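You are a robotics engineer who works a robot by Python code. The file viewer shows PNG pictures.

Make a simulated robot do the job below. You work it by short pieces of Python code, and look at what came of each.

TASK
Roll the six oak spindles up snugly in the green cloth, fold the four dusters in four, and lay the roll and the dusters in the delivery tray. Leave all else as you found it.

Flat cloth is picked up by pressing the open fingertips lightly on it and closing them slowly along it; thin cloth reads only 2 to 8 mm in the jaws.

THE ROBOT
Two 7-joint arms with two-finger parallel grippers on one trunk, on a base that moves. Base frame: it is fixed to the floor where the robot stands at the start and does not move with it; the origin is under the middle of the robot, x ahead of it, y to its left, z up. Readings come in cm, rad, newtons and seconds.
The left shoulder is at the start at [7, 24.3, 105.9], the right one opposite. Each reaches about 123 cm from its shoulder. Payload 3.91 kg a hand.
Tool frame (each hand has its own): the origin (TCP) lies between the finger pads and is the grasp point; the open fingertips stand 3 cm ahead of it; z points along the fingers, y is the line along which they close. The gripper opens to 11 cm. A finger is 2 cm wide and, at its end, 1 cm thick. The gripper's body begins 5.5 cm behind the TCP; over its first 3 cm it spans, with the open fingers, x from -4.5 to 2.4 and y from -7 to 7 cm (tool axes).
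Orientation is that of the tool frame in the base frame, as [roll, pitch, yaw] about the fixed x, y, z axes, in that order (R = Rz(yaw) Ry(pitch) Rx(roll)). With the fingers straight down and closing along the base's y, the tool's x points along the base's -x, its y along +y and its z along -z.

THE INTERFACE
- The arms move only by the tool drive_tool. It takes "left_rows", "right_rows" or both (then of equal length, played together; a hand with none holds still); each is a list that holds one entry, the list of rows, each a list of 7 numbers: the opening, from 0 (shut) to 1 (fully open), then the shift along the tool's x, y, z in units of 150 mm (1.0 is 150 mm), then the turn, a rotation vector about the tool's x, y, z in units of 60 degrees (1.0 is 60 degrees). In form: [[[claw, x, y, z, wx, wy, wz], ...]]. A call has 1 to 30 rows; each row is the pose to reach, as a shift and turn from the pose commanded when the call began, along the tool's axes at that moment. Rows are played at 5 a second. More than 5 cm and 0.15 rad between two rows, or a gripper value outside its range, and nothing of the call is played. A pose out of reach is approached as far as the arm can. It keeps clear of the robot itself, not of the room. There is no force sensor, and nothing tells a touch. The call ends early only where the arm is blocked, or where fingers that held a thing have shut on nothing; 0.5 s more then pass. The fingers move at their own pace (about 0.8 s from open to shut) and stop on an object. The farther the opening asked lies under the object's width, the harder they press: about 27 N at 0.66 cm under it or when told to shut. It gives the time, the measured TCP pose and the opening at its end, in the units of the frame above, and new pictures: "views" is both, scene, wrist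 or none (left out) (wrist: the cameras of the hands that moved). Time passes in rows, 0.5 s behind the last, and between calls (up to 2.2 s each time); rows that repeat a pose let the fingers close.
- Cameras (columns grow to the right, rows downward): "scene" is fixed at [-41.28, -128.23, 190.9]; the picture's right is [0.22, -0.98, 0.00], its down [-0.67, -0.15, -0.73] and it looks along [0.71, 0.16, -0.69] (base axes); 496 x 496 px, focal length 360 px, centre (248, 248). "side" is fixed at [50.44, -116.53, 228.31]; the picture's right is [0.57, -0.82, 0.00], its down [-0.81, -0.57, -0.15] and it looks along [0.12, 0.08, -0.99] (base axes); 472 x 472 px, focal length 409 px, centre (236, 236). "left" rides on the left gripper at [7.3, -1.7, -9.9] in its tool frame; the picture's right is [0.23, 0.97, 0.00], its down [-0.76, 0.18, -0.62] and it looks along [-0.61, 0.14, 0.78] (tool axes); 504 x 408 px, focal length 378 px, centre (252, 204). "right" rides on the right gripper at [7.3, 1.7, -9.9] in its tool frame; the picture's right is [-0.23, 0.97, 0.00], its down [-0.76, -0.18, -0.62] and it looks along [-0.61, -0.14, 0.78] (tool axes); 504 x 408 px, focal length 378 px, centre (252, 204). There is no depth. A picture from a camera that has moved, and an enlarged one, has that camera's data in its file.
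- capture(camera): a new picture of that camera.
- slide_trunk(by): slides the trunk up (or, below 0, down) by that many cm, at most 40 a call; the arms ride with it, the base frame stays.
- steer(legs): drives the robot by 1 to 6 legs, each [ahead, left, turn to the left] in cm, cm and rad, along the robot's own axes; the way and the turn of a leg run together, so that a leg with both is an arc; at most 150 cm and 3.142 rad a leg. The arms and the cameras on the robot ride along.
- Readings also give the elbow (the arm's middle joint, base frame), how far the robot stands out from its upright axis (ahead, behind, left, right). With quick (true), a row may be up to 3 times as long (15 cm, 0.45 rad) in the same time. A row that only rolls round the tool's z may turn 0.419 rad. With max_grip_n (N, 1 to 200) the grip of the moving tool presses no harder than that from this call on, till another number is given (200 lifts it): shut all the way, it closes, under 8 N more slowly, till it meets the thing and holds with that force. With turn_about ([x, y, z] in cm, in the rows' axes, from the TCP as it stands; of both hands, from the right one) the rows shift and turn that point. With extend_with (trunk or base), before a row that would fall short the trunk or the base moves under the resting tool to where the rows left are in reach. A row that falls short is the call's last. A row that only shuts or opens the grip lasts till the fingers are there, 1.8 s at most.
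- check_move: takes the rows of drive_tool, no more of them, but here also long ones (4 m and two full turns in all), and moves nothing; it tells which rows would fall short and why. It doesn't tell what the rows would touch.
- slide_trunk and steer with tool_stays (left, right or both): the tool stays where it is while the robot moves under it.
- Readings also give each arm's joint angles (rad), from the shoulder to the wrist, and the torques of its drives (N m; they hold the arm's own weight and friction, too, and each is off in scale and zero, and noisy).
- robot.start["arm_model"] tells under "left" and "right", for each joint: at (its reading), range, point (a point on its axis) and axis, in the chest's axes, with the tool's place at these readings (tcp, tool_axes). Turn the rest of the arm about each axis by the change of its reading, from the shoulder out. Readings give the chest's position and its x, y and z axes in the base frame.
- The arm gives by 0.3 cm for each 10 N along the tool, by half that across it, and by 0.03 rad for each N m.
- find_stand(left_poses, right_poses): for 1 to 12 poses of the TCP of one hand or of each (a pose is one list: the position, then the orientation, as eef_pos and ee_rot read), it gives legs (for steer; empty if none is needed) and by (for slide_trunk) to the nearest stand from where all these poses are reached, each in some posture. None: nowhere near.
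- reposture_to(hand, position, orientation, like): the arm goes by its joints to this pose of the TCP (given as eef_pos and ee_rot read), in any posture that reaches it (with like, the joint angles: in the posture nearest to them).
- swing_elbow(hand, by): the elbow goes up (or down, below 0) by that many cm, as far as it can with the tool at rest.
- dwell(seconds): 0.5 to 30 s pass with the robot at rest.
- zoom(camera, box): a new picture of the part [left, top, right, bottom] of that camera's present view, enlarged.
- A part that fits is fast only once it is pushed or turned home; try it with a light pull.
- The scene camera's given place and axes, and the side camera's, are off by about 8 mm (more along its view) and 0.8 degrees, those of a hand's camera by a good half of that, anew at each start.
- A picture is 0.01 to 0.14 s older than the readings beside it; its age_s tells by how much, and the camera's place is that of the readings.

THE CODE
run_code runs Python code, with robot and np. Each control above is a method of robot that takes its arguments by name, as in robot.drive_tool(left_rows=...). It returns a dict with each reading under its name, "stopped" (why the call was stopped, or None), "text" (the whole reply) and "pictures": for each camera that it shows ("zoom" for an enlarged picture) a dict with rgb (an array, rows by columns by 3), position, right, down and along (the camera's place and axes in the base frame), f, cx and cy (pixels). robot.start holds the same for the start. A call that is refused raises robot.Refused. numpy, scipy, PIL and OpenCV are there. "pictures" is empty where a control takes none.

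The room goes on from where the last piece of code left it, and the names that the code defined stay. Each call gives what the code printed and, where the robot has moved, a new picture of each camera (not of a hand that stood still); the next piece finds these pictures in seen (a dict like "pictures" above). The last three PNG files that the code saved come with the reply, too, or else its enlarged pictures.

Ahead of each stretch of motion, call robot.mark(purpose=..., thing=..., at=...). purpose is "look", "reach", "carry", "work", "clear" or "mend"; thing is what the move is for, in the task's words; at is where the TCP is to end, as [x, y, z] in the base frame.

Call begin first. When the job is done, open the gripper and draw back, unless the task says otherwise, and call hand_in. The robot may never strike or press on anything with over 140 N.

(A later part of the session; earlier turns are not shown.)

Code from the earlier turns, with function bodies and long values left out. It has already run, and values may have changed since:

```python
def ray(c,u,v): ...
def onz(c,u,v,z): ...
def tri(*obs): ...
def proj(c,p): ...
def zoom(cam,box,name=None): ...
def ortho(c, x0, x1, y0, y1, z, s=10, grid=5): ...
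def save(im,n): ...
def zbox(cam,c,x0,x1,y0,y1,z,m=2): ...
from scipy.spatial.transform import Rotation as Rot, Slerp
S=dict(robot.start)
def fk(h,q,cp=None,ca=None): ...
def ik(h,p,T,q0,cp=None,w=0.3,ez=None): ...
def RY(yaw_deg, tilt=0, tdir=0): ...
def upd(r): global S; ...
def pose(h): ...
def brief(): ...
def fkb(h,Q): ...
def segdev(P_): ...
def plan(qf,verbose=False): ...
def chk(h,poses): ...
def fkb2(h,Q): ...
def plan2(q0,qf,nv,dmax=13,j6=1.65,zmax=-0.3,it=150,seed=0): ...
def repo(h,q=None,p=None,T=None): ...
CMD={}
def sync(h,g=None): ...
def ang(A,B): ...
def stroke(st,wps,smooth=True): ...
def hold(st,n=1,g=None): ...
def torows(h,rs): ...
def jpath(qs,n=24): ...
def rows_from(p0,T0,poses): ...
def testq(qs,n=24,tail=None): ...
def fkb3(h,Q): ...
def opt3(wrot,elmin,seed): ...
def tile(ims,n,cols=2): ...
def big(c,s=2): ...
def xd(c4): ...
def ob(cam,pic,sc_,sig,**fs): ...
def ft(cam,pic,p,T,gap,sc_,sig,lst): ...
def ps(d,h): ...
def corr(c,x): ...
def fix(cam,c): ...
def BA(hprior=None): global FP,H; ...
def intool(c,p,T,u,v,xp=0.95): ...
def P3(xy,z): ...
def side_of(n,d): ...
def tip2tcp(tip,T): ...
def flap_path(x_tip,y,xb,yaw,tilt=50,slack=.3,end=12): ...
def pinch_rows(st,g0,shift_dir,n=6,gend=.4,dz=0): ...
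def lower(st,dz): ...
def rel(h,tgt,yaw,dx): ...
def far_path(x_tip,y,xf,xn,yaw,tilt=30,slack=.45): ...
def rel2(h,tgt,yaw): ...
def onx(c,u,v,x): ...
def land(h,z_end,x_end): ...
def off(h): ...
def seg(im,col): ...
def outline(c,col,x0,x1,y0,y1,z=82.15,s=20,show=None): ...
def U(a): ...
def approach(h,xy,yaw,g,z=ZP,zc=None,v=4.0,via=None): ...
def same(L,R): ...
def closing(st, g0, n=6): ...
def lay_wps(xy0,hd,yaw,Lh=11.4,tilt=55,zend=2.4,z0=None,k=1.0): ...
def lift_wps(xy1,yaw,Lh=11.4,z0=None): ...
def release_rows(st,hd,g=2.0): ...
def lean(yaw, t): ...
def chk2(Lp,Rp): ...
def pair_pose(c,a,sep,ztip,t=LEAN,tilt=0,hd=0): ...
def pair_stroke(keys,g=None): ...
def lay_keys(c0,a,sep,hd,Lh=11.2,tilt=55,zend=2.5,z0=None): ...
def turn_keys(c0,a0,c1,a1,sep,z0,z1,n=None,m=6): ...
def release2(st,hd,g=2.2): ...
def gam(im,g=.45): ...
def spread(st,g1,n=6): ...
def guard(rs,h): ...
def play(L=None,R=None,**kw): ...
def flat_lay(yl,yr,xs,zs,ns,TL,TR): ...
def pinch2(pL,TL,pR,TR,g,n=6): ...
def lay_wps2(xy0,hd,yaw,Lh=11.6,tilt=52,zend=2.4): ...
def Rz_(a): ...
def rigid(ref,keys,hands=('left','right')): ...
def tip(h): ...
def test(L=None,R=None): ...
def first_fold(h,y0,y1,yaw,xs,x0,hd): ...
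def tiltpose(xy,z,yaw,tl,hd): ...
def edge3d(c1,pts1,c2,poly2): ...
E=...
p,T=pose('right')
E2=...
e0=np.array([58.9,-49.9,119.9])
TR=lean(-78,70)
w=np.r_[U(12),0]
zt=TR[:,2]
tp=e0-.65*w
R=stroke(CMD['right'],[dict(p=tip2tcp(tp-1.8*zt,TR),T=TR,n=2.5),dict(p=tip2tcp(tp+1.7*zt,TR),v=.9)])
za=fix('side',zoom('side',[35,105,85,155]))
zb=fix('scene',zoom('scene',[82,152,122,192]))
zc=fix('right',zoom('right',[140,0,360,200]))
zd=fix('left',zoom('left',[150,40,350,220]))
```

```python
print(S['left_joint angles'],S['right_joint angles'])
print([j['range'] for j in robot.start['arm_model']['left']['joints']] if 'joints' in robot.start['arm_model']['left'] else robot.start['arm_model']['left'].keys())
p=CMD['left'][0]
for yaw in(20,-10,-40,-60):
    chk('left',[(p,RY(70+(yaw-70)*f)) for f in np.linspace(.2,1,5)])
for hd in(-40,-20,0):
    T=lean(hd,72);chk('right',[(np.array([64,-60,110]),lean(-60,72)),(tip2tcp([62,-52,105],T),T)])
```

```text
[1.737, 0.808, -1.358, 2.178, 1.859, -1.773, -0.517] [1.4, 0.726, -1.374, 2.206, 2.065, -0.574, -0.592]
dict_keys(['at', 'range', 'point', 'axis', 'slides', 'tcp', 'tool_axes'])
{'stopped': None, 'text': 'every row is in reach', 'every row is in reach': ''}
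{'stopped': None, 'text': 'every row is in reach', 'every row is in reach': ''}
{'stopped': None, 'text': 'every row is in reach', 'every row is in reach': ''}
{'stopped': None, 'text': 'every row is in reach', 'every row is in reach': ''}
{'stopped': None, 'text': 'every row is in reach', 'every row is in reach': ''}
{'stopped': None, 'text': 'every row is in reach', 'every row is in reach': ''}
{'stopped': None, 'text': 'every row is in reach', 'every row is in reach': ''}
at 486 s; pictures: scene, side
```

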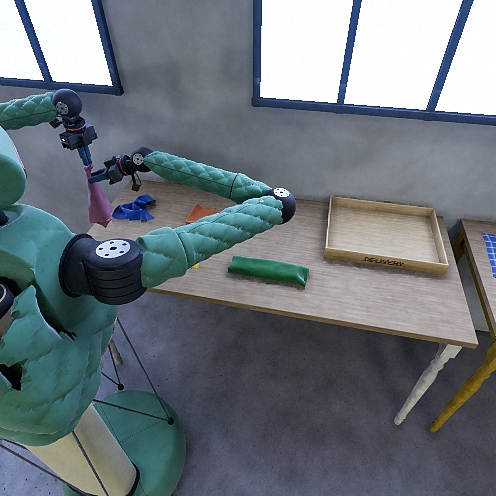

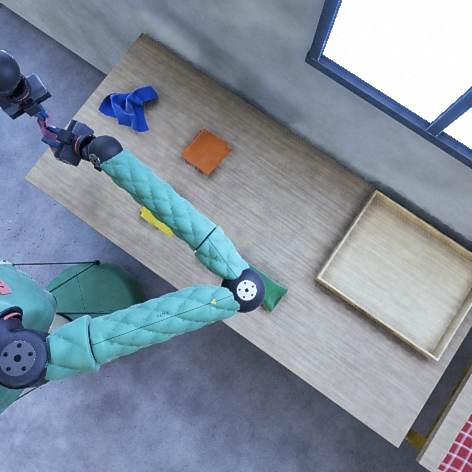

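```python
robot.mark(purpose='mend',thing='pink duster: take its next corner',at=[59.5,-61,107])
zt=CMD['right'][1][:,2];TR=lean(-72,75)
R=stroke(CMD['right'],[dict(d=-6*zt,v=2.2),dict(p=[60.5,-66,113],T=TR,g=3,n=7),dict(p=[59.5,-61,107],n=11)])
L=hold(CMD['left'],3)+stroke(CMD['left'],[dict(T=RY(2),n=9),dict(T=RY(-65),n=9)])
L,R=same(L,R);test(L,R)
play(L=L,R=R,resync=False)
za=fix('side',zoom('side',[30,100,120,190]));zb=fix('scene',zoom('scene',[60,150,160,250]));zc=fix('right',zoom('right',[100,0,400,250]));zd=fix('left',zoom('left',[100,0,400,250]))
tile([za['rgb'],zb['rgb'],zc['rgb'],zd['rgb']],'h.png')
```

```text
left 23 rows; max step 0.0 0.132
right 23 rows; max step 2.09 0.019
every row is in reach
left at [ 61.19 -46.92 126.  ] err [0.19 0.08 0.  ] rot err [0.001, 0.008, 0.003] gap 0.23 elbow [48.9, 0.3, 133.0] t 491.7
right at [ 59.38 -60.98 107.02] err [-0.12  0.02  0.02] rot err [0.0, -0.001, 0.0] gap 2.99 elbow [43.1, -123.8, 109.3] t 491.7
at 494 s; pictures: scene, right, left, side, h.png
```

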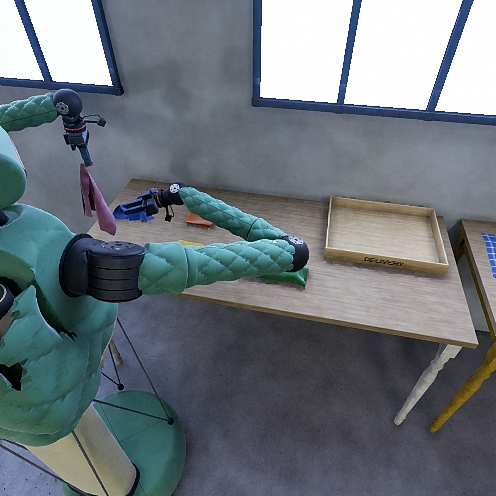

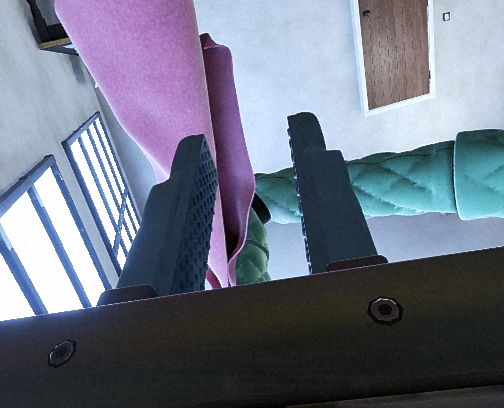

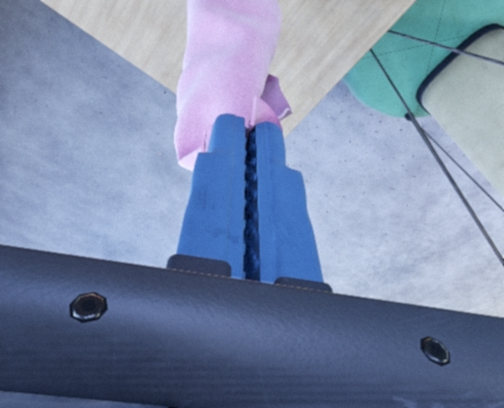

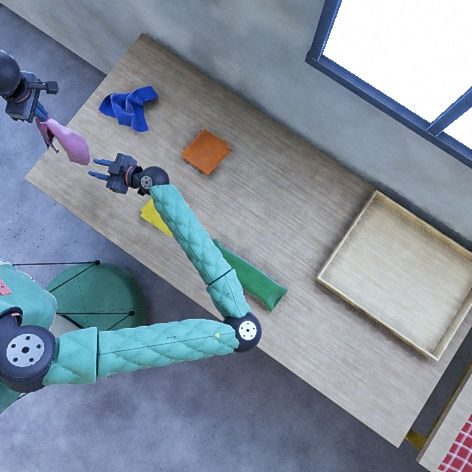

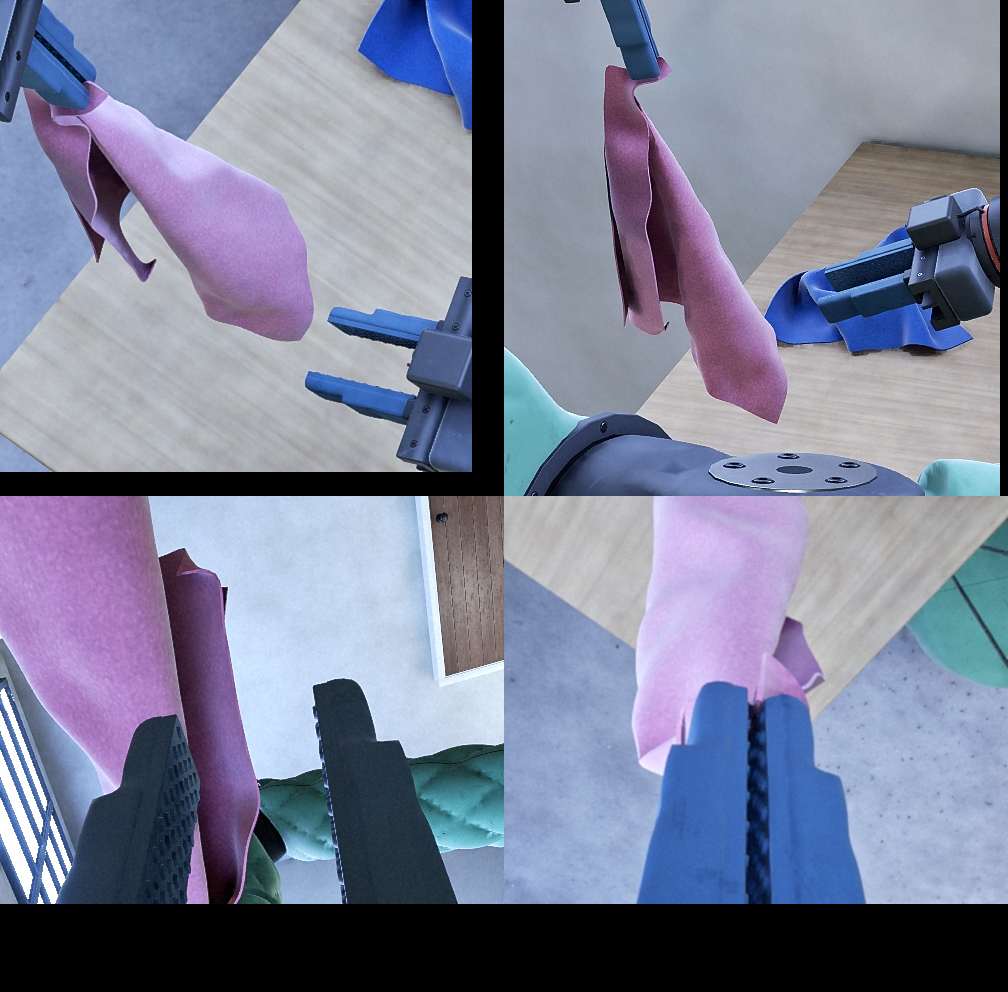

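```python
z5=fix('side',zoom('side',[36,126,70,160]));z6=fix('scene',zoom('scene',[74,192,104,222]));z7=fix('right',zoom('right',[180,20,260,100]))
tile([gam(z5['rgb'],.7),gam(z6['rgb'],.7),gam(z7['rgb'],.6)],'h.png')
print('C',tri((za,97,262),(zb,121,325)),proj(zc,tri((za,97,262),(zb,121,325))[0]))
print('B',tri((za,146,281),(zb,148,334)),proj(zc,tri((za,146,281),(zb,148,334))[0]))
print('D',tri((za,300,341),(zb,275,422)))
```

```text
C (array([ 54.89, -41.87, 103.39]), [0.05, 0.05]) [228.29  93.2 ]
B (array([ 55.59, -43.86, 102.12]), [0.46, 0.46]) [215.45  64.94]
D (array([ 58.82, -49.33,  91.29]), [0.26, 0.26])
at 494 s; pictures: h.png
```

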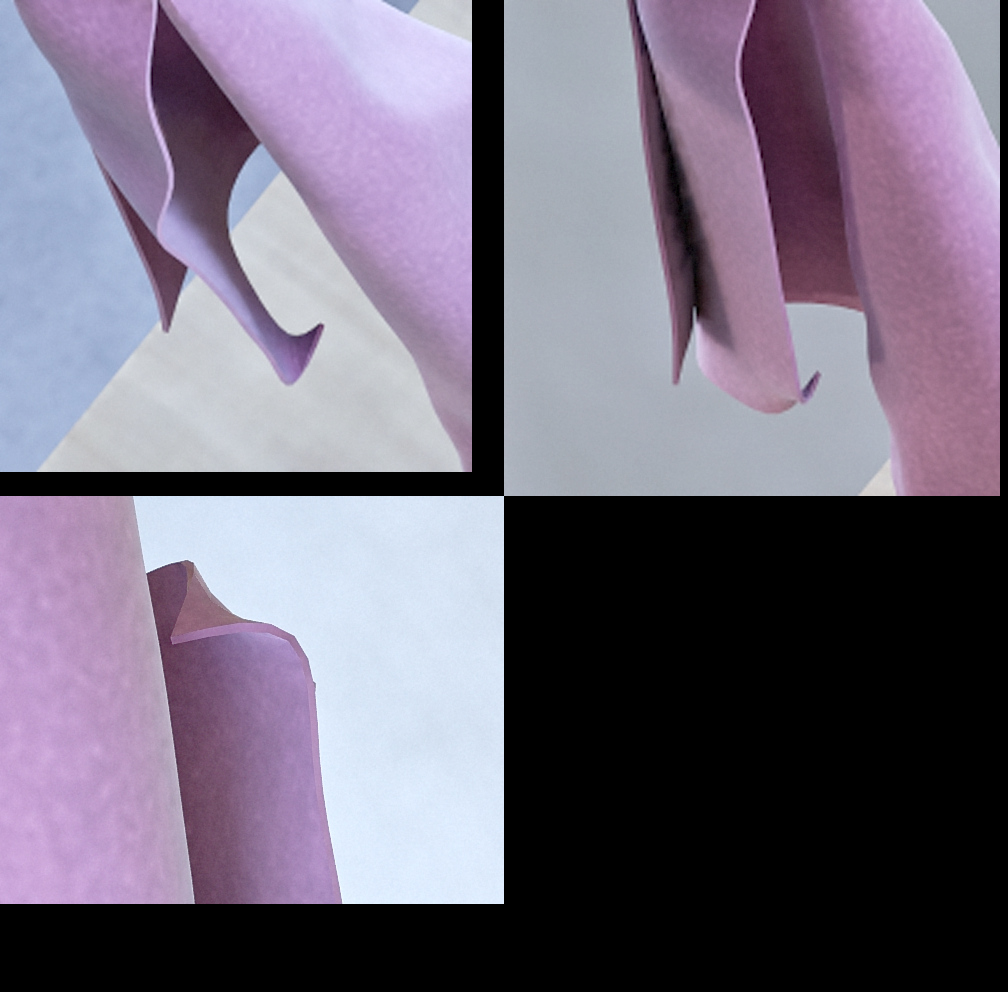

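```python
poly=[(250,0),(235,70),(240,120),(257,200),(275,285),(290,360),(300,400)]
E=edge3d(z5,[(150,75),(170,180),(162,240),(200,278),(235,315),(262,348),(288,382)],z6,poly)
print('tip',tri((z5,323,326),(z6,316,374)),tri((z5,323,326),(z6,316,374),(z7,172,143)))
for e in E: print(e,proj(z7,e))
print('C',tri((z5,165,331),(z6,172,383)))
print('lower fold end',tri((z6,265,412),(z7,188,66)),tri((z5,290,335),(z7,188,66)))
print('B lower edge far',tri((z5,230,205),(z6,196,350)),tri((z5,260,145),(z6,345,308)))
```

```text
(150, 75) [250.   0.] (array([ 58.94, -43.96, 112.47]), [0.55, 0.55])
(170, 180) [250.   0.] (array([ 57.14, -46.  , 113.74]), [0.05, 0.05])
(162, 240) [236.  68.] (array([ 56.05, -45.91, 112.54]), [0.0, 0.0])
(200, 278) [251. 170.] (array([ 55.99, -45.32, 109.57]), [0.0, 0.0])
(235, 315) [268. 253.] (array([ 55.88, -45.04, 107.16]), [0.0, 0.0])
(262, 348) [282. 321.] (array([ 55.71, -44.86, 105.19]), [0.0, 0.0])
(288, 382) [297. 388.] (array([ 55.49, -44.74, 103.3 ]), [0.0, 0.0])
tip (array([ 57.05, -44.07, 102.43]), [0.01, 0.01]) (array([ 57.19, -43.95, 102.28]), [0.15, 0.01, 0.14])
[ 58.94 -43.96 112.47] [246.86 861.63]
[ 57.14 -46.   113.74] [406.38 945.79]
[ 56.05 -45.91 112.54] [456.55 849.37]
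[ 55.99 -45.32 109.57] [406.7  648.43]
[ 55.88 -45.04 107.16] [372.38 479.47]
[ 55.71 -44.86 105.19] [349.29 334.48]
[ 55.49 -44.74 103.3 ] [330.38 187.82]
C (array([ 54.83, -41.81, 103.49]), [0.01, 0.01])
lower fold end (array([ 56.64, -42.56, 101.33]), [0.02, 0.02]) (array([ 56.6 , -42.92, 101.35]), [0.11, 0.11])
B lower edge far (array([ 58.13, -39.98, 101.7 ]), [0.05, 0.05]) (array([ 59.96, -41.7 , 102.49]), [1.36, 1.36])
at 494 s; pictures: none, as the robot has not moved
```

```python
TR=lean(-95,85);zt=TR[:,2];tp=np.array([55.85,-43.3,105.5])
robot.mark(purpose='mend',thing='pink duster: take its next corner',at=tip2tcp(tp,TR).round(1).tolist())
R=stroke(CMD['right'],[dict(p=tip2tcp(tp-12.5*zt+[-.3,0,0],TR),T=TR,g=1.9,n=4),dict(p=tip2tcp(tp-4*zt,TR),v=2.2),dict(p=tip2tcp(tp,TR),v=1.1)])
test(None,R);play(R=R,resync=False)
z5=fix('side',zoom('side',[36,126,76,166]));z6=fix('scene',zoom('scene',[74,192,109,227]));z7=fix('right',zoom('right',[170,30,330,190]))
tile([gam(z5['rgb'],.7),gam(z6['rgb'],.7),gam(z7['rgb'],.6)],'h.png')
```

```text
right 14 rows; max step 2.11 0.105
every row is in reach
right at [ 55.52 -46.23 105.72] err [-0.07  0.05 -0.04] rot err [0.0, -0.0, 0.003] gap 1.88 elbow [55.9, -113.1, 122.1] t 496.8
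at 497 s; pictures: scene, right, side, h.png
```

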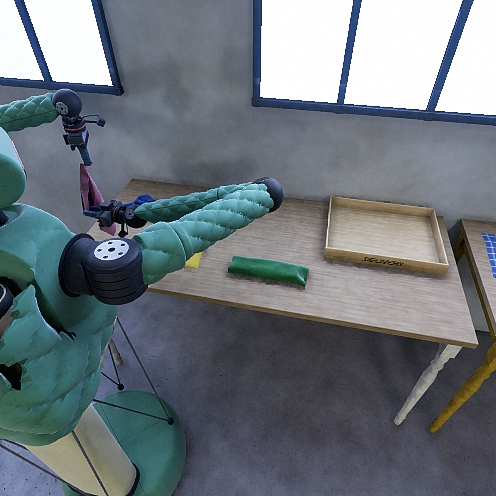

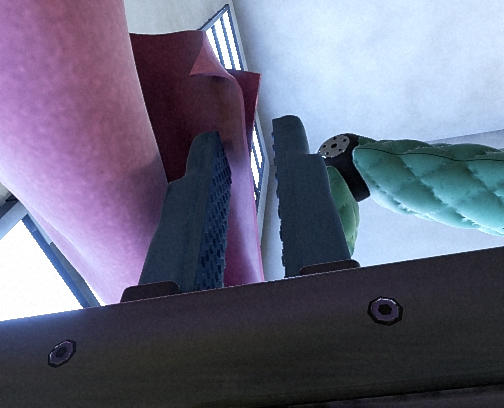

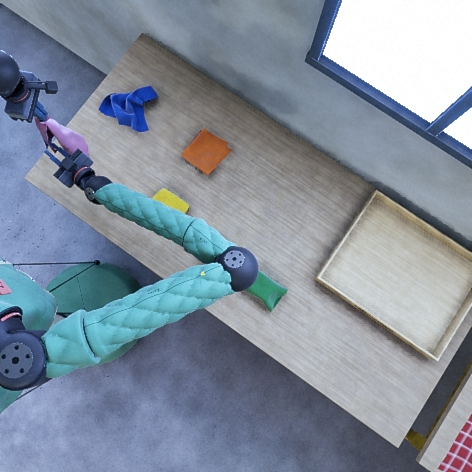

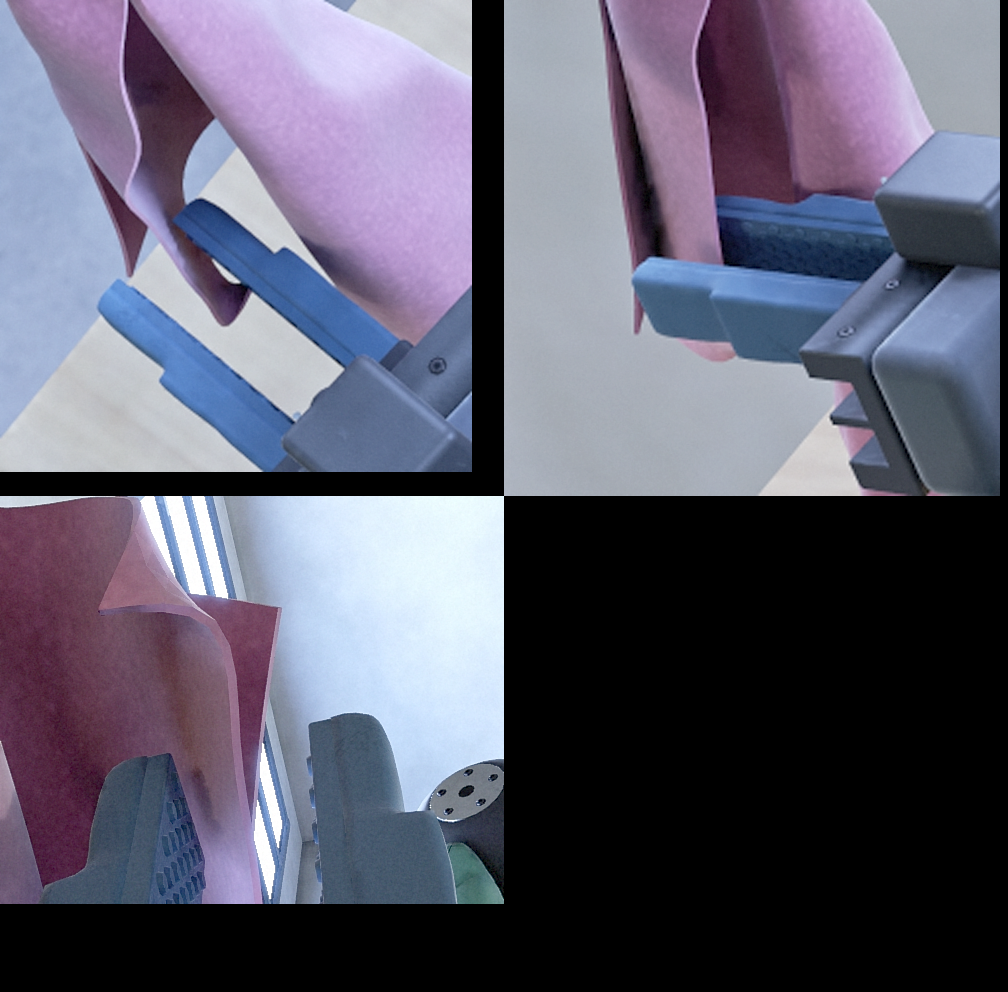

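```python
R=stroke(CMD['right'],[dict(d=[.1,.05,-.15],g=.55,n=3)],smooth=False)
R+=stroke(R[-1],[dict(d=[-.1,.15,-2.9],n=6)])
R+=stroke(R[-1],[dict(d=[0,0,-.05],g=0,n=2)],smooth=False)
play(R=R,resync=False)
z5=fix('side',zoom('side',[36,126,76,166]));z6=fix('scene',zoom('scene',[74,198,109,233]));z7=fix('right',zoom('right',[170,30,330,190]))
tile([gam(z5['rgb'],.7),gam(z6['rgb'],.7),gam(z7['rgb'],.6)],'h.png')
```

```text
right at [ 55.5  -46.08 102.59] err [-0.09 -0.   -0.07] rot err [0.002, 0.002, 0.004] gap 0.2 elbow [55.5, -113.0, 118.7] t 501.0
at 501 s; pictures: scene, right, side, h.png
```

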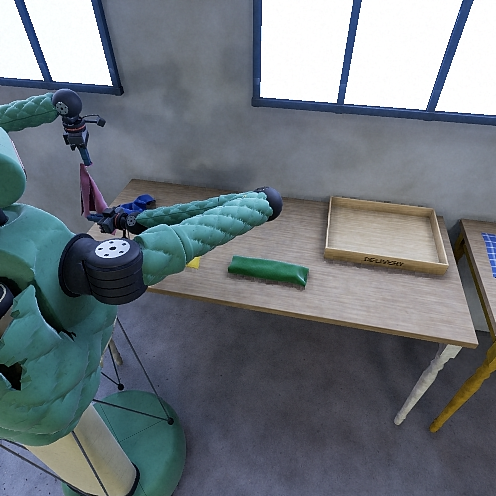

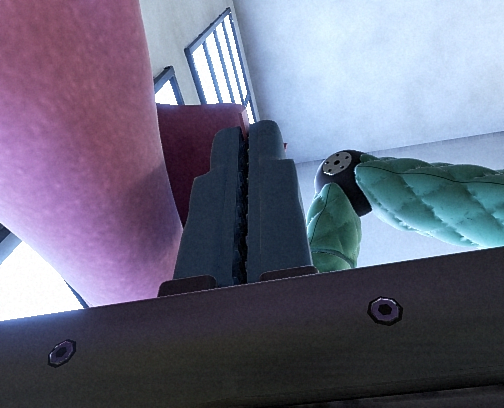

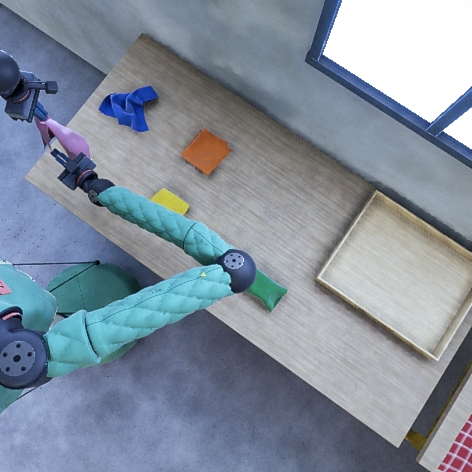

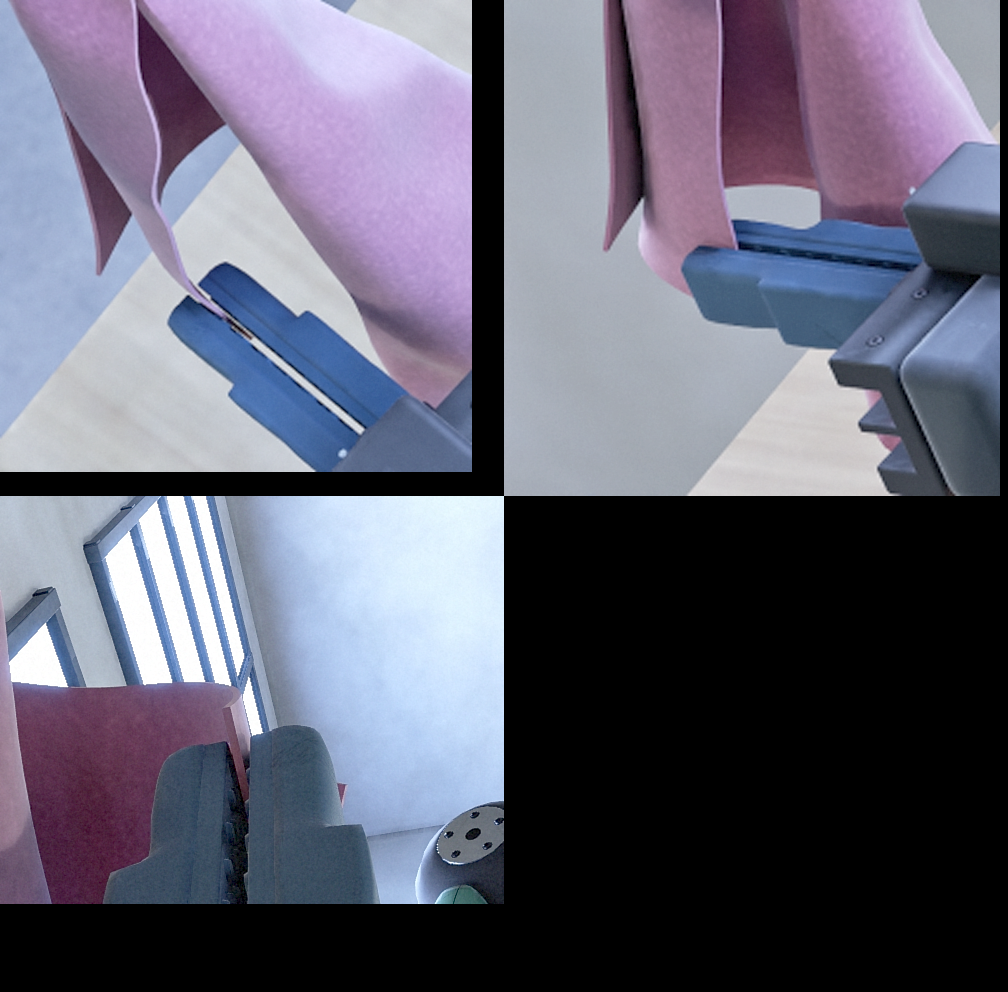

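```python
z5=zoom('side',[50,146,62,158]);z7=zoom('right',[210,90,280,170]);z8=zoom('right',[220,130,270,230])
tile([gam(z5['rgb'],.7),gam(z7['rgb'],.45),gam(z8['rgb'],.35)],'h.png')
```

```text
at 501 s; pictures: h.png
```

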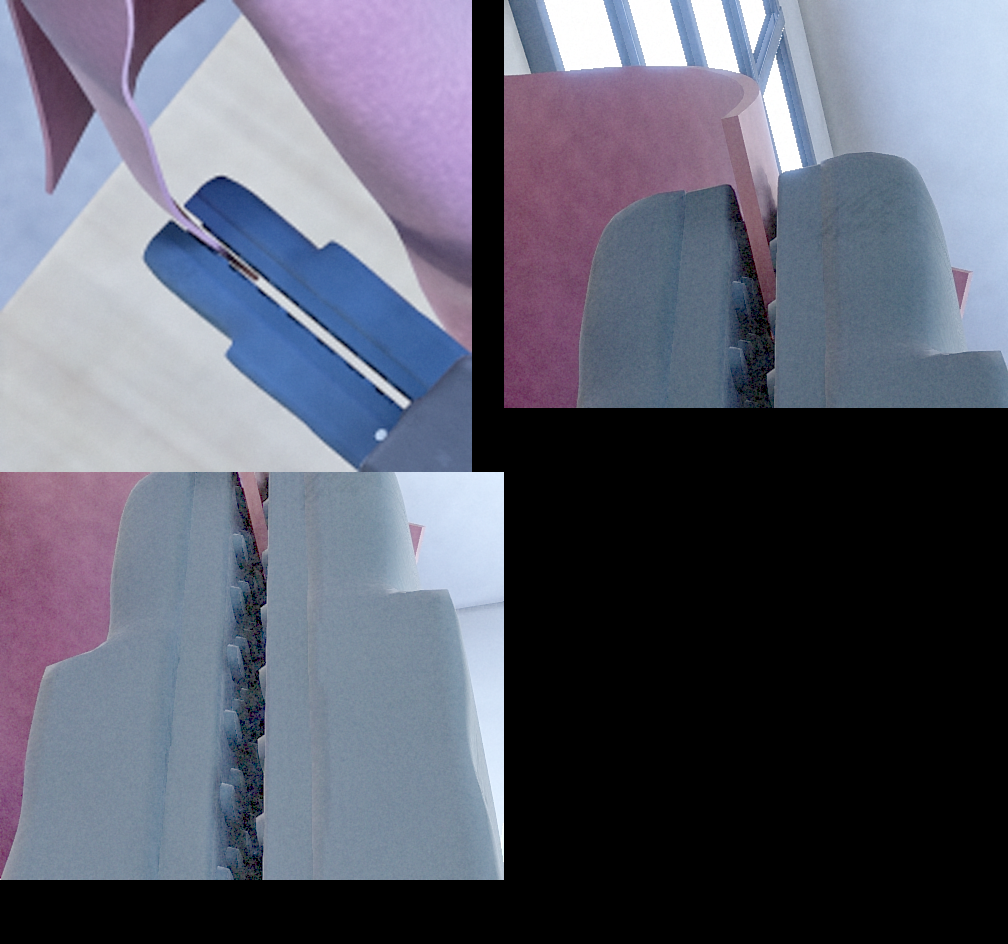

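```python
tl0=tip('left');tr0=tip('right');d0=tr0-tl0;r0=np.linalg.norm(d0);print(r0)
tl1=np.array([47.5,-38.5,112.5]);d1=np.array([0,-1.,0])
TL1=RY(72,12,0);TR1=RY(-90,12,0)
sl=Slerp([0,1],Rot.from_matrix([CMD['right'][1],TR1]))
WL=[];WR=[]
for f in np.linspace(0,1,9)[1:]:
    om=np.arccos(d0@d1/r0);dd=(np.sin((1-f)*om)*d0/r0+np.sin(f*om)*d1)/np.sin(om)
    r=r0+(22.2-r0)*f**3-1.2*np.sin(np.pi*f)
    tl=tl0+(tl1-tl0)*np.array([f,f,f**2]);TL=RY(-65+137*f,12*f,0);TR=sl(f).as_matrix()
    WL.append(dict(p=tip2tcp(tl,TL),T=TL,n=2.4));WR.append(dict(p=tip2tcp(tl+r*dd,TR),T=TR,n=2.4))
L=stroke(CMD['left'],WL);R=stroke(CMD['right'],WR);test(L,R)
robot.mark(purpose='mend',thing='pink duster: hang it and lay it flat',at=R[-1][0].round(1).tolist())
play(L=L,R=R,resync=False)
za=fix('side',zoom('side',[0,110,130,240]));zb=fix('scene',zoom('scene',[40,170,170,300]))
tile([za['rgb'],zb['rgb']],'h.png')
```

```text
21.589175528491133
left 22 rows; max step 1.24 0.12
right 22 rows; max step 1.54 0.075
every row is in reach
left at [ 48.25 -38.44 115.4 ] err [ 0.13  0.06 -0.03] rot err [-0.003, 0.004, 0.001] gap 0.23 elbow [37.7, 9.5, 132.7] t 506.8
right at [ 48.05 -60.69 115.33] err [-0.07  0.01 -0.1 ] rot err [0.004, -0.005, 0.002] gap 0.2 elbow [46.6, -101.6, 163.3] t 506.8
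at 508 s; pictures: scene, right, left, side, h.png
```

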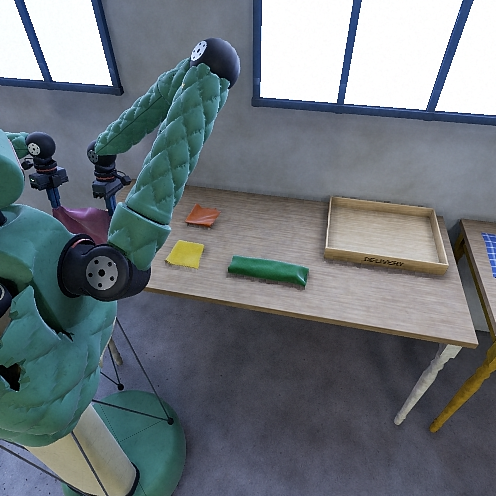

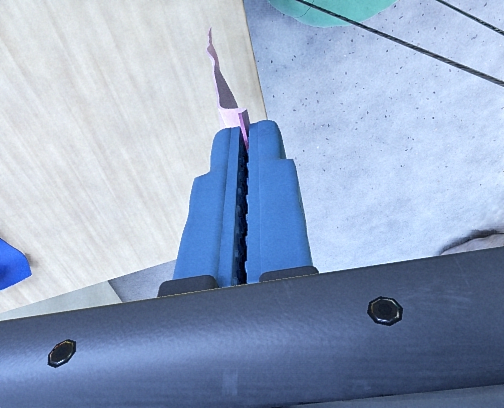

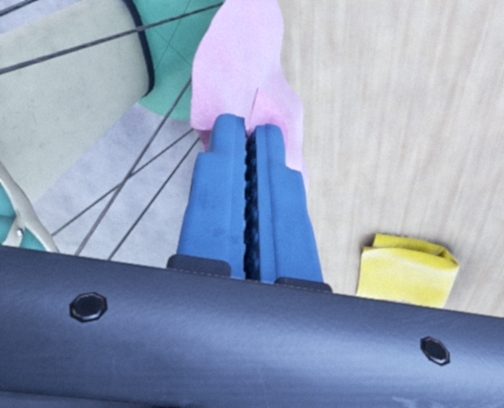

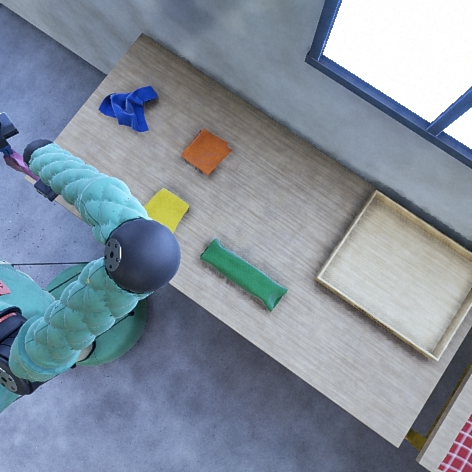

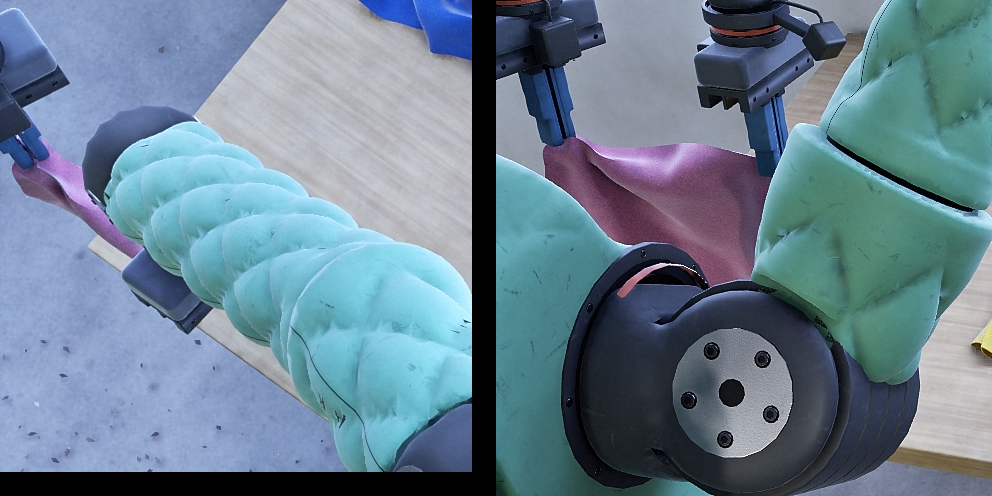

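```python
robot.mark(purpose='mend',thing='pink duster: lay it flat',at=[77.4,-61.6,85.6])
upd(robot.swing_elbow(hand='right',by=-26));sync('right')
def tw(x,y,z,yaw,tl,n):
    T=RY(yaw,tl,0);return dict(p=tip2tcp([x,y,z],T),T=T,n=n)
yl,yr=-38.3,-61.5
WL=[tw(47.5,yl,108.4,70,12,3),tw(47.5,yl,107.2,70,12,1.5),tw(50.5,yl,103.8,70,12,2),tw(60.3,yl,94.6,68,12,4.5),tw(68.7,yl,86.4,66,6,4),tw(73.2,yl,83.0,65,0,3)]
WR=[tw(47.5,yr,110.6,-90,12,3),tw(47.5,yr,109.4,-90,12,1.5),tw(51,yr,106,-90,15,2),tw(61.7,yr,96,-90,25,4.5),tw(70.7,yr,87.2,-90,35,4),tw(75.5,yr,83.4,-90,40,3)]
L=stroke(CMD['left'],WL);R=stroke(CMD['right'],WR);test(L,R)
play(L=L,R=R,resync=False)
zp=fix('side',zoom('side',[35,95,160,220]))
save(ortho(zp,44,84,-68,-28,82.3,18),'h.png')
```

```text
left 20 rows; max step 2.99 0.035
right 20 rows; max step 3.36 0.044
every row is in reach
left at [ 73.2  -38.24  85.83] err [ 0.    0.06 -0.17] rot err [-0.002, 0.007, 0.004] gap 0.23 elbow [46.8, 2.2, 120.3] t 516.0
right at [ 77.32 -61.6   85.63] err [-0.11 -0.1  -0.07] rot err [-0.003, 0.001, -0.0] gap 0.2 elbow [60.9, -100.4, 117.2] t 516.0
at 516 s; pictures: scene, right, left, side, h.png
```

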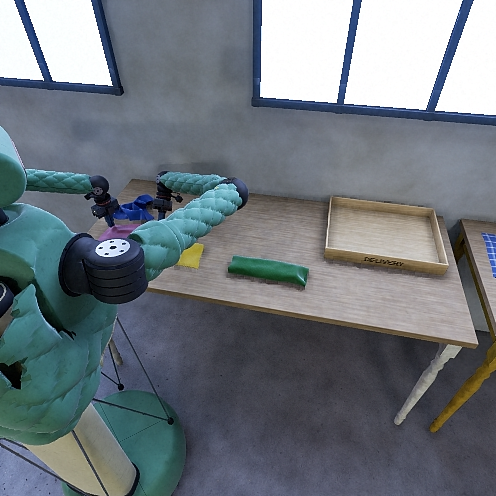

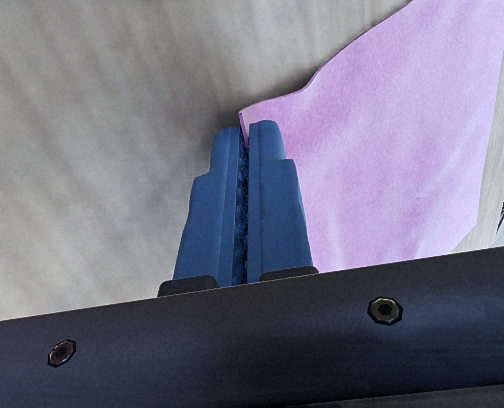

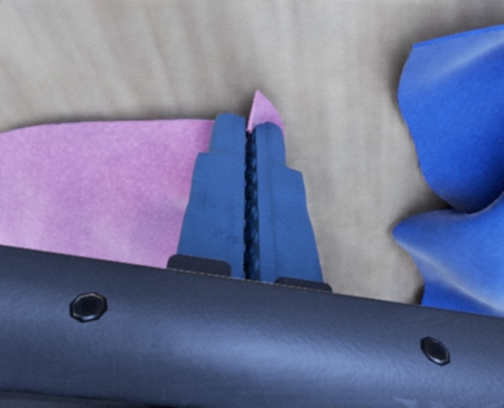

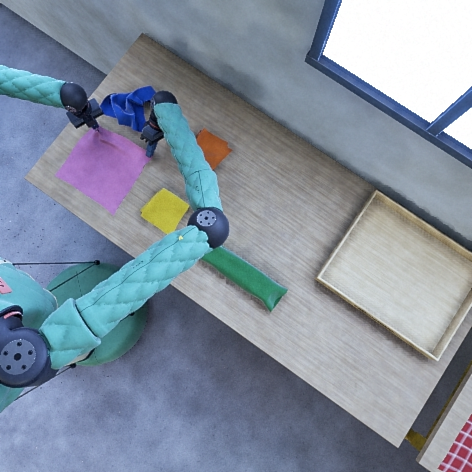

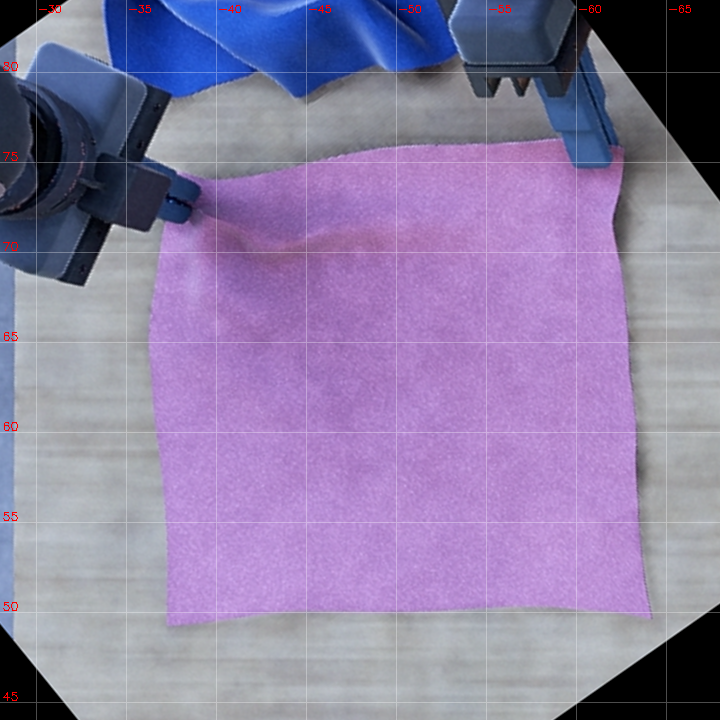

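```python
robot.mark(purpose='mend',thing='pink duster: smooth the held corner',at=[74.8,-39,85])
L=stroke(CMD['left'],[dict(p=[73.2,-38.3,85.0],v=.5)])
L+=stroke(L[-1],[dict(d=np.r_[1.75*U(-20),0],g=3.7,n=6)],smooth=False)
R=hold(CMD['right'],len(L)-3);R+=stroke(R[-1],[dict(d=[.6,0,.1],g=1.5,n=3)],smooth=False)
play(L=L,R=R,resync=False)
robot.mark(purpose='reach',thing='pink duster',at=[62.9,-39.2,87.5])
L=stroke(CMD['left'],[dict(d=[0,0,3],n=2.5),dict(p=[64,-39.2,89.5],T=RY(88),g=4.5,n=7),dict(p=[62.9,-39.2,87.6],T=RY(90),n=2)])
R=stroke(CMD['right'],[dict(d=[1.9,0,1.6],n=2),dict(d=[-.5,0,3],n=1.5),dict(p=[64,-60.4,89.5],T=RY(-90,3,0),g=4.5,n=6),dict(p=[62.9,-60.4,87.6],T=RY(-90),n=2)])
L,R=same(L,R);test(L,R)
play(L=L,R=R,resync=False)
cl=fix('left',robot.capture(camera='left')['pictures']['left']);cr=fix('right',robot.capture(camera='right')['pictures']['right'])
zp=fix('side',zoom('side',[35,95,160,220]))
tile([ortho(zp,46,82,-68,-32,82.15,18),ortho(cl,46,82,-50,-32,82.15,18),ortho(cr,46,82,-68,-50,82.15,18)],'h.png',cols=3)
```

```text
left at [ 74.83 -38.84  85.18] err [-0.01  0.06  0.18] rot err [0.0, 0.005, 0.006] gap 3.65 elbow [48.0, 1.0, 120.19] t 518.6
right at [ 77.96 -61.57  85.74] err [-0.07 -0.07 -0.06] rot err [-0.005, 0.001, -0.0] gap 1.48 elbow [61.1, -99.9, 117.2] t 518.6
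left 14 rows; max step 1.5 0.055
right 14 rows; max step 2.47 0.103
every row is in reach
left at [ 62.86 -39.11  87.56] err [-0.04  0.09 -0.04] rot err [-0.004, 0.002, 0.007] gap 4.61 elbow [43.2, 5.4, 120.1] t 522.1
right at [ 62.86 -60.47  87.58] err [-0.04 -0.07 -0.02] rot err [-0.005, 0.009, -0.002] gap 4.47 elbow [59.1, -107.5, 124.3] t 522.1
at 522 s; pictures: scene, right, left, side, h.png
```

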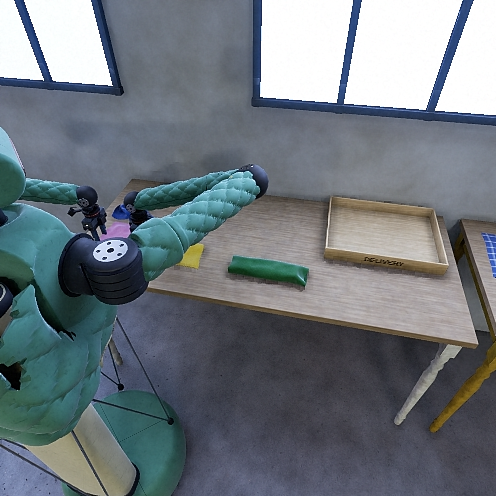

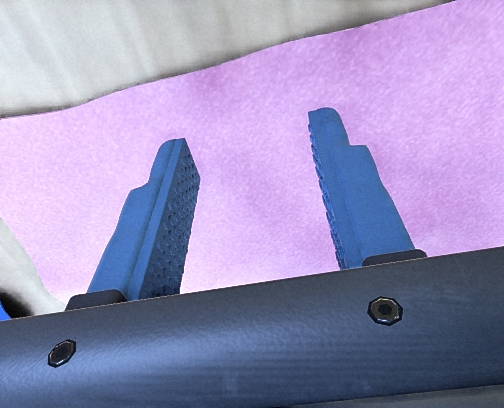

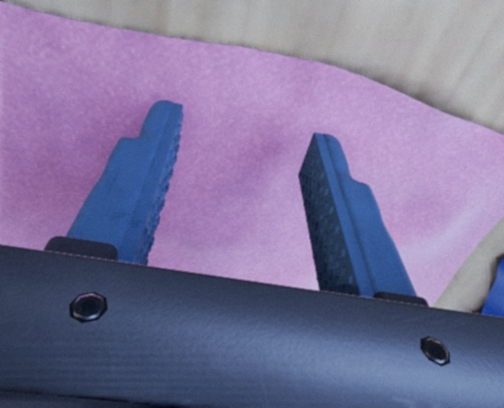

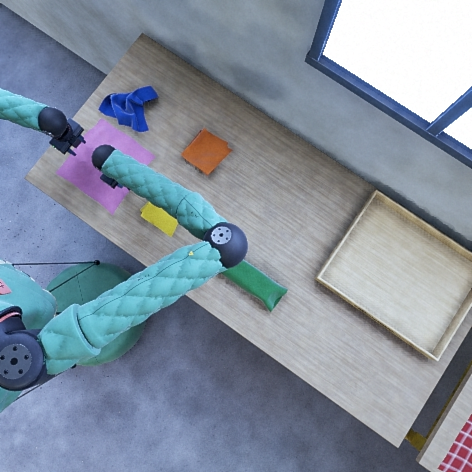

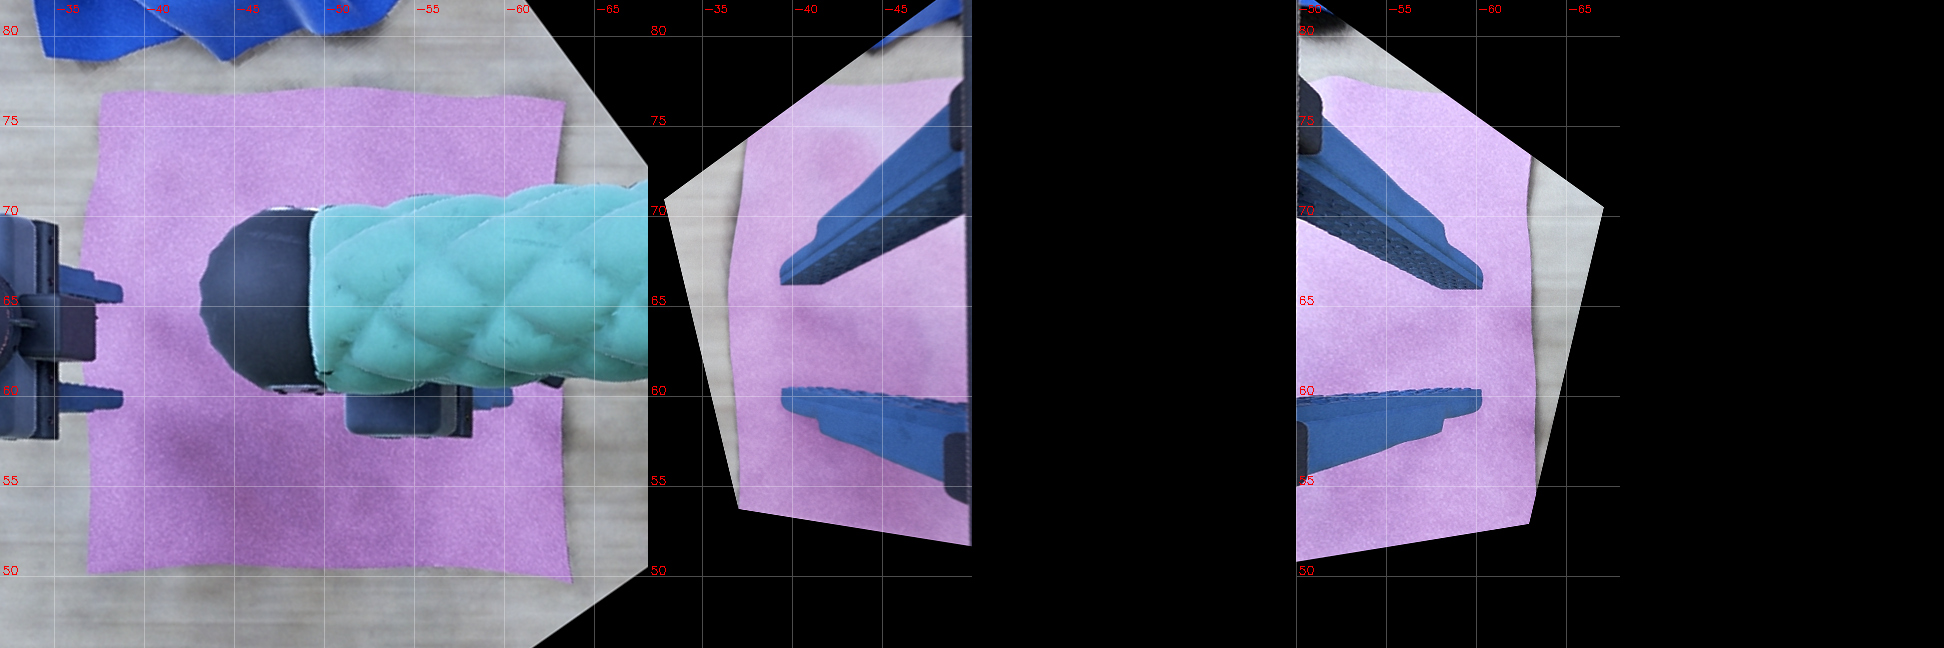

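```python
robot.mark(purpose='work',thing='pink duster: first fold',at=[63.1,-39.1,84.85])
pinch2([63.15,-39.2,84.83],RY(89),[62.55,-60.35,84.83],RY(-91),4.5,n=7)
zp=fix('side',zoom('side',[35,95,160,220]));z1=zoom('right',[120,30,380,230]);z2=zoom('left',[120,30,380,230])
tile([ortho(zp,46,82,-68,-32,82.15,16),z2['rgb'],z1['rgb']],'h.png',cols=3)
```

```text
left at [ 63.07 -39.19  85.17] err [-0.08  0.01  0.34] rot err [0.0, 0.004, 0.002] gap 0.64 elbow [43.7, 4.8, 119.2] t 530.8
right at [ 62.46 -60.43  85.13] err [-0.09 -0.08  0.3 ] rot err [-0.005, -0.0, 0.001] gap 0.64 elbow [59.1, -107.2, 122.5] t 530.8
at 531 s; pictures: scene, right, left, side, h.png
```

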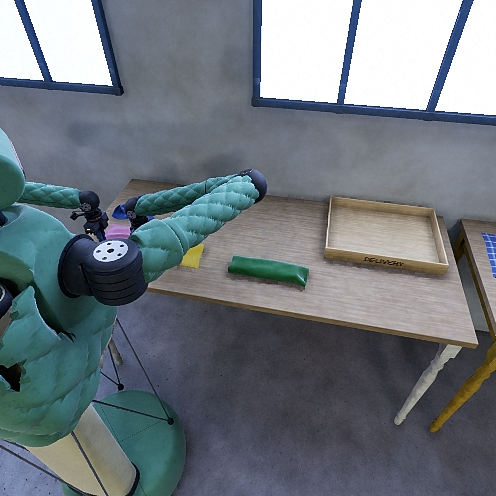

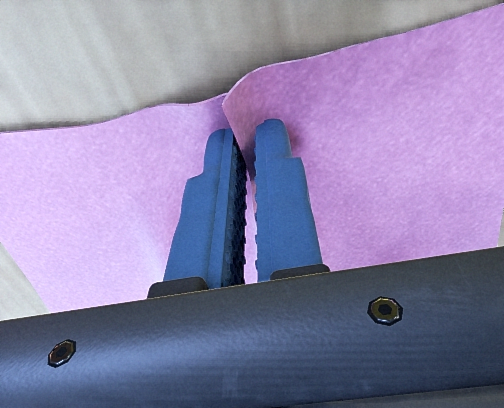

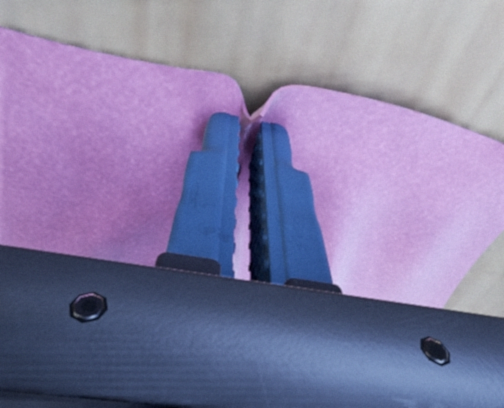

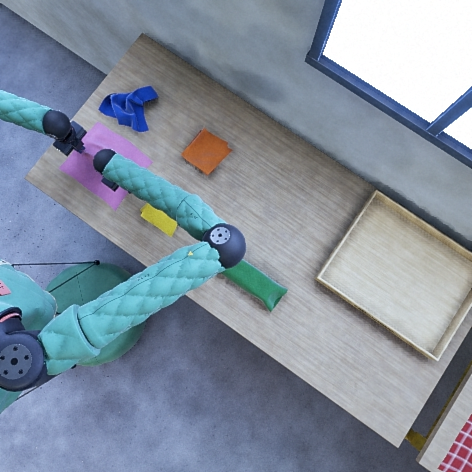

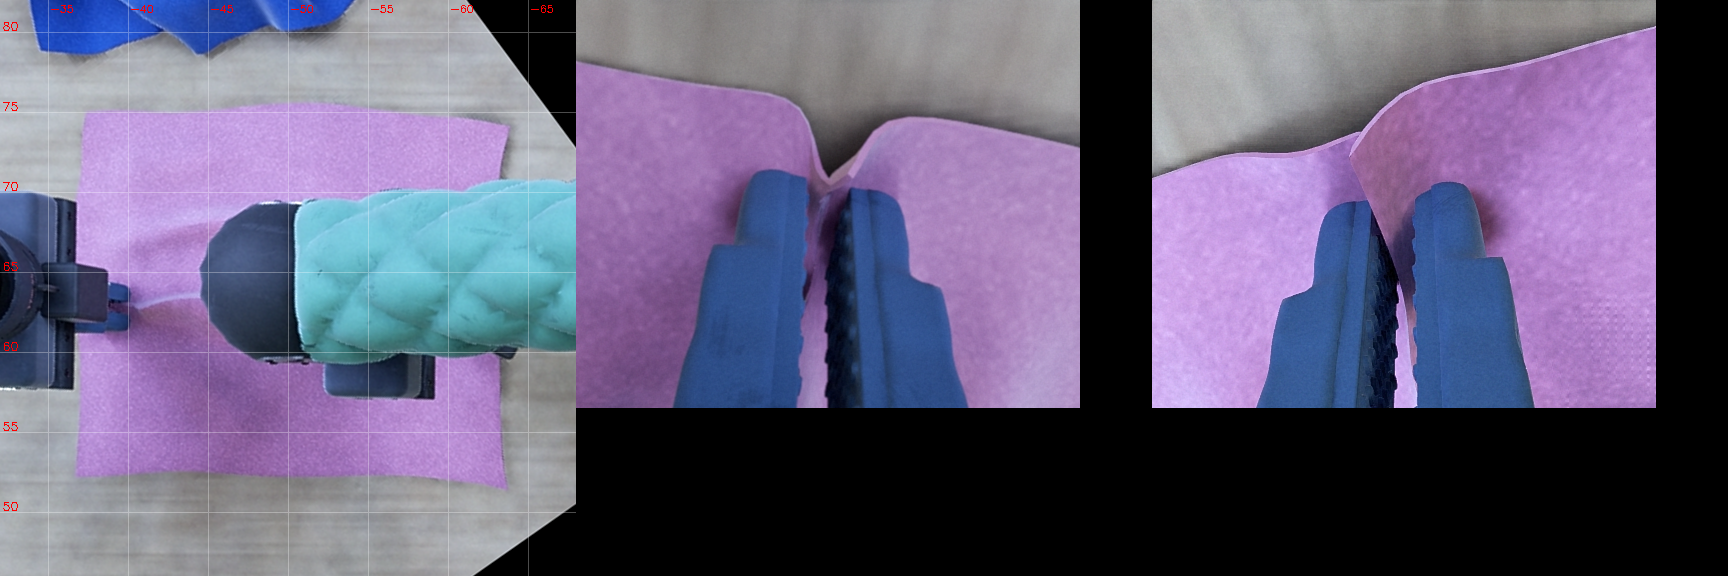

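```python
robot.mark(purpose='work',thing='pink duster: first fold',at=[47.5,-39.2,98.7])
def up_back(h,y,yaw):
    T=RY(yaw,10,0)
    return stroke(CMD[h],[dict(d=[0,0,.8],n=2),dict(d=[0,0,2],v=1.2),dict(d=[0,0,10.8],v=2.3),dict(d=[-2,0,1],n=1.5),dict(p=tip2tcp([48,y,96.2],T),T=T,v=2.3),dict(p=tip2tcp([46.5,y,95.7],T),n=1.5)])
L=up_back('left',-39.2,90);R=up_back('right',-60.35,-90);L,R=same(L,R);test(L,R)
play(L=L,R=R,resync=False)
z1=zoom('right',[120,0,380,200]);z2=zoom('left',[120,0,380,200]);z3=zoom('side',[10,130,120,240])
tile([z2['rgb'],z1['rgb'],z3['rgb']],'h.png',cols=3)
```

```text
left 19 rows; max step 2.28 0.032
right 19 rows; max step 2.25 0.033
every row is in reach
left at [ 46.97 -39.18  98.69] err [-0.05  0.02  0.04] rot err [-0.003, 0.002, 0.0] gap 0.23 elbow [38.6, 9.2, 124.09] t 535.1
right at [ 47.   -60.37  98.69] err [-0.02 -0.02  0.04] rot err [-0.004, 0.0, -0.001] gap 0.26 elbow [58.7, -108.5, 128.8] t 535.1
at 537 s; pictures: scene, right, left, side, h.png
```

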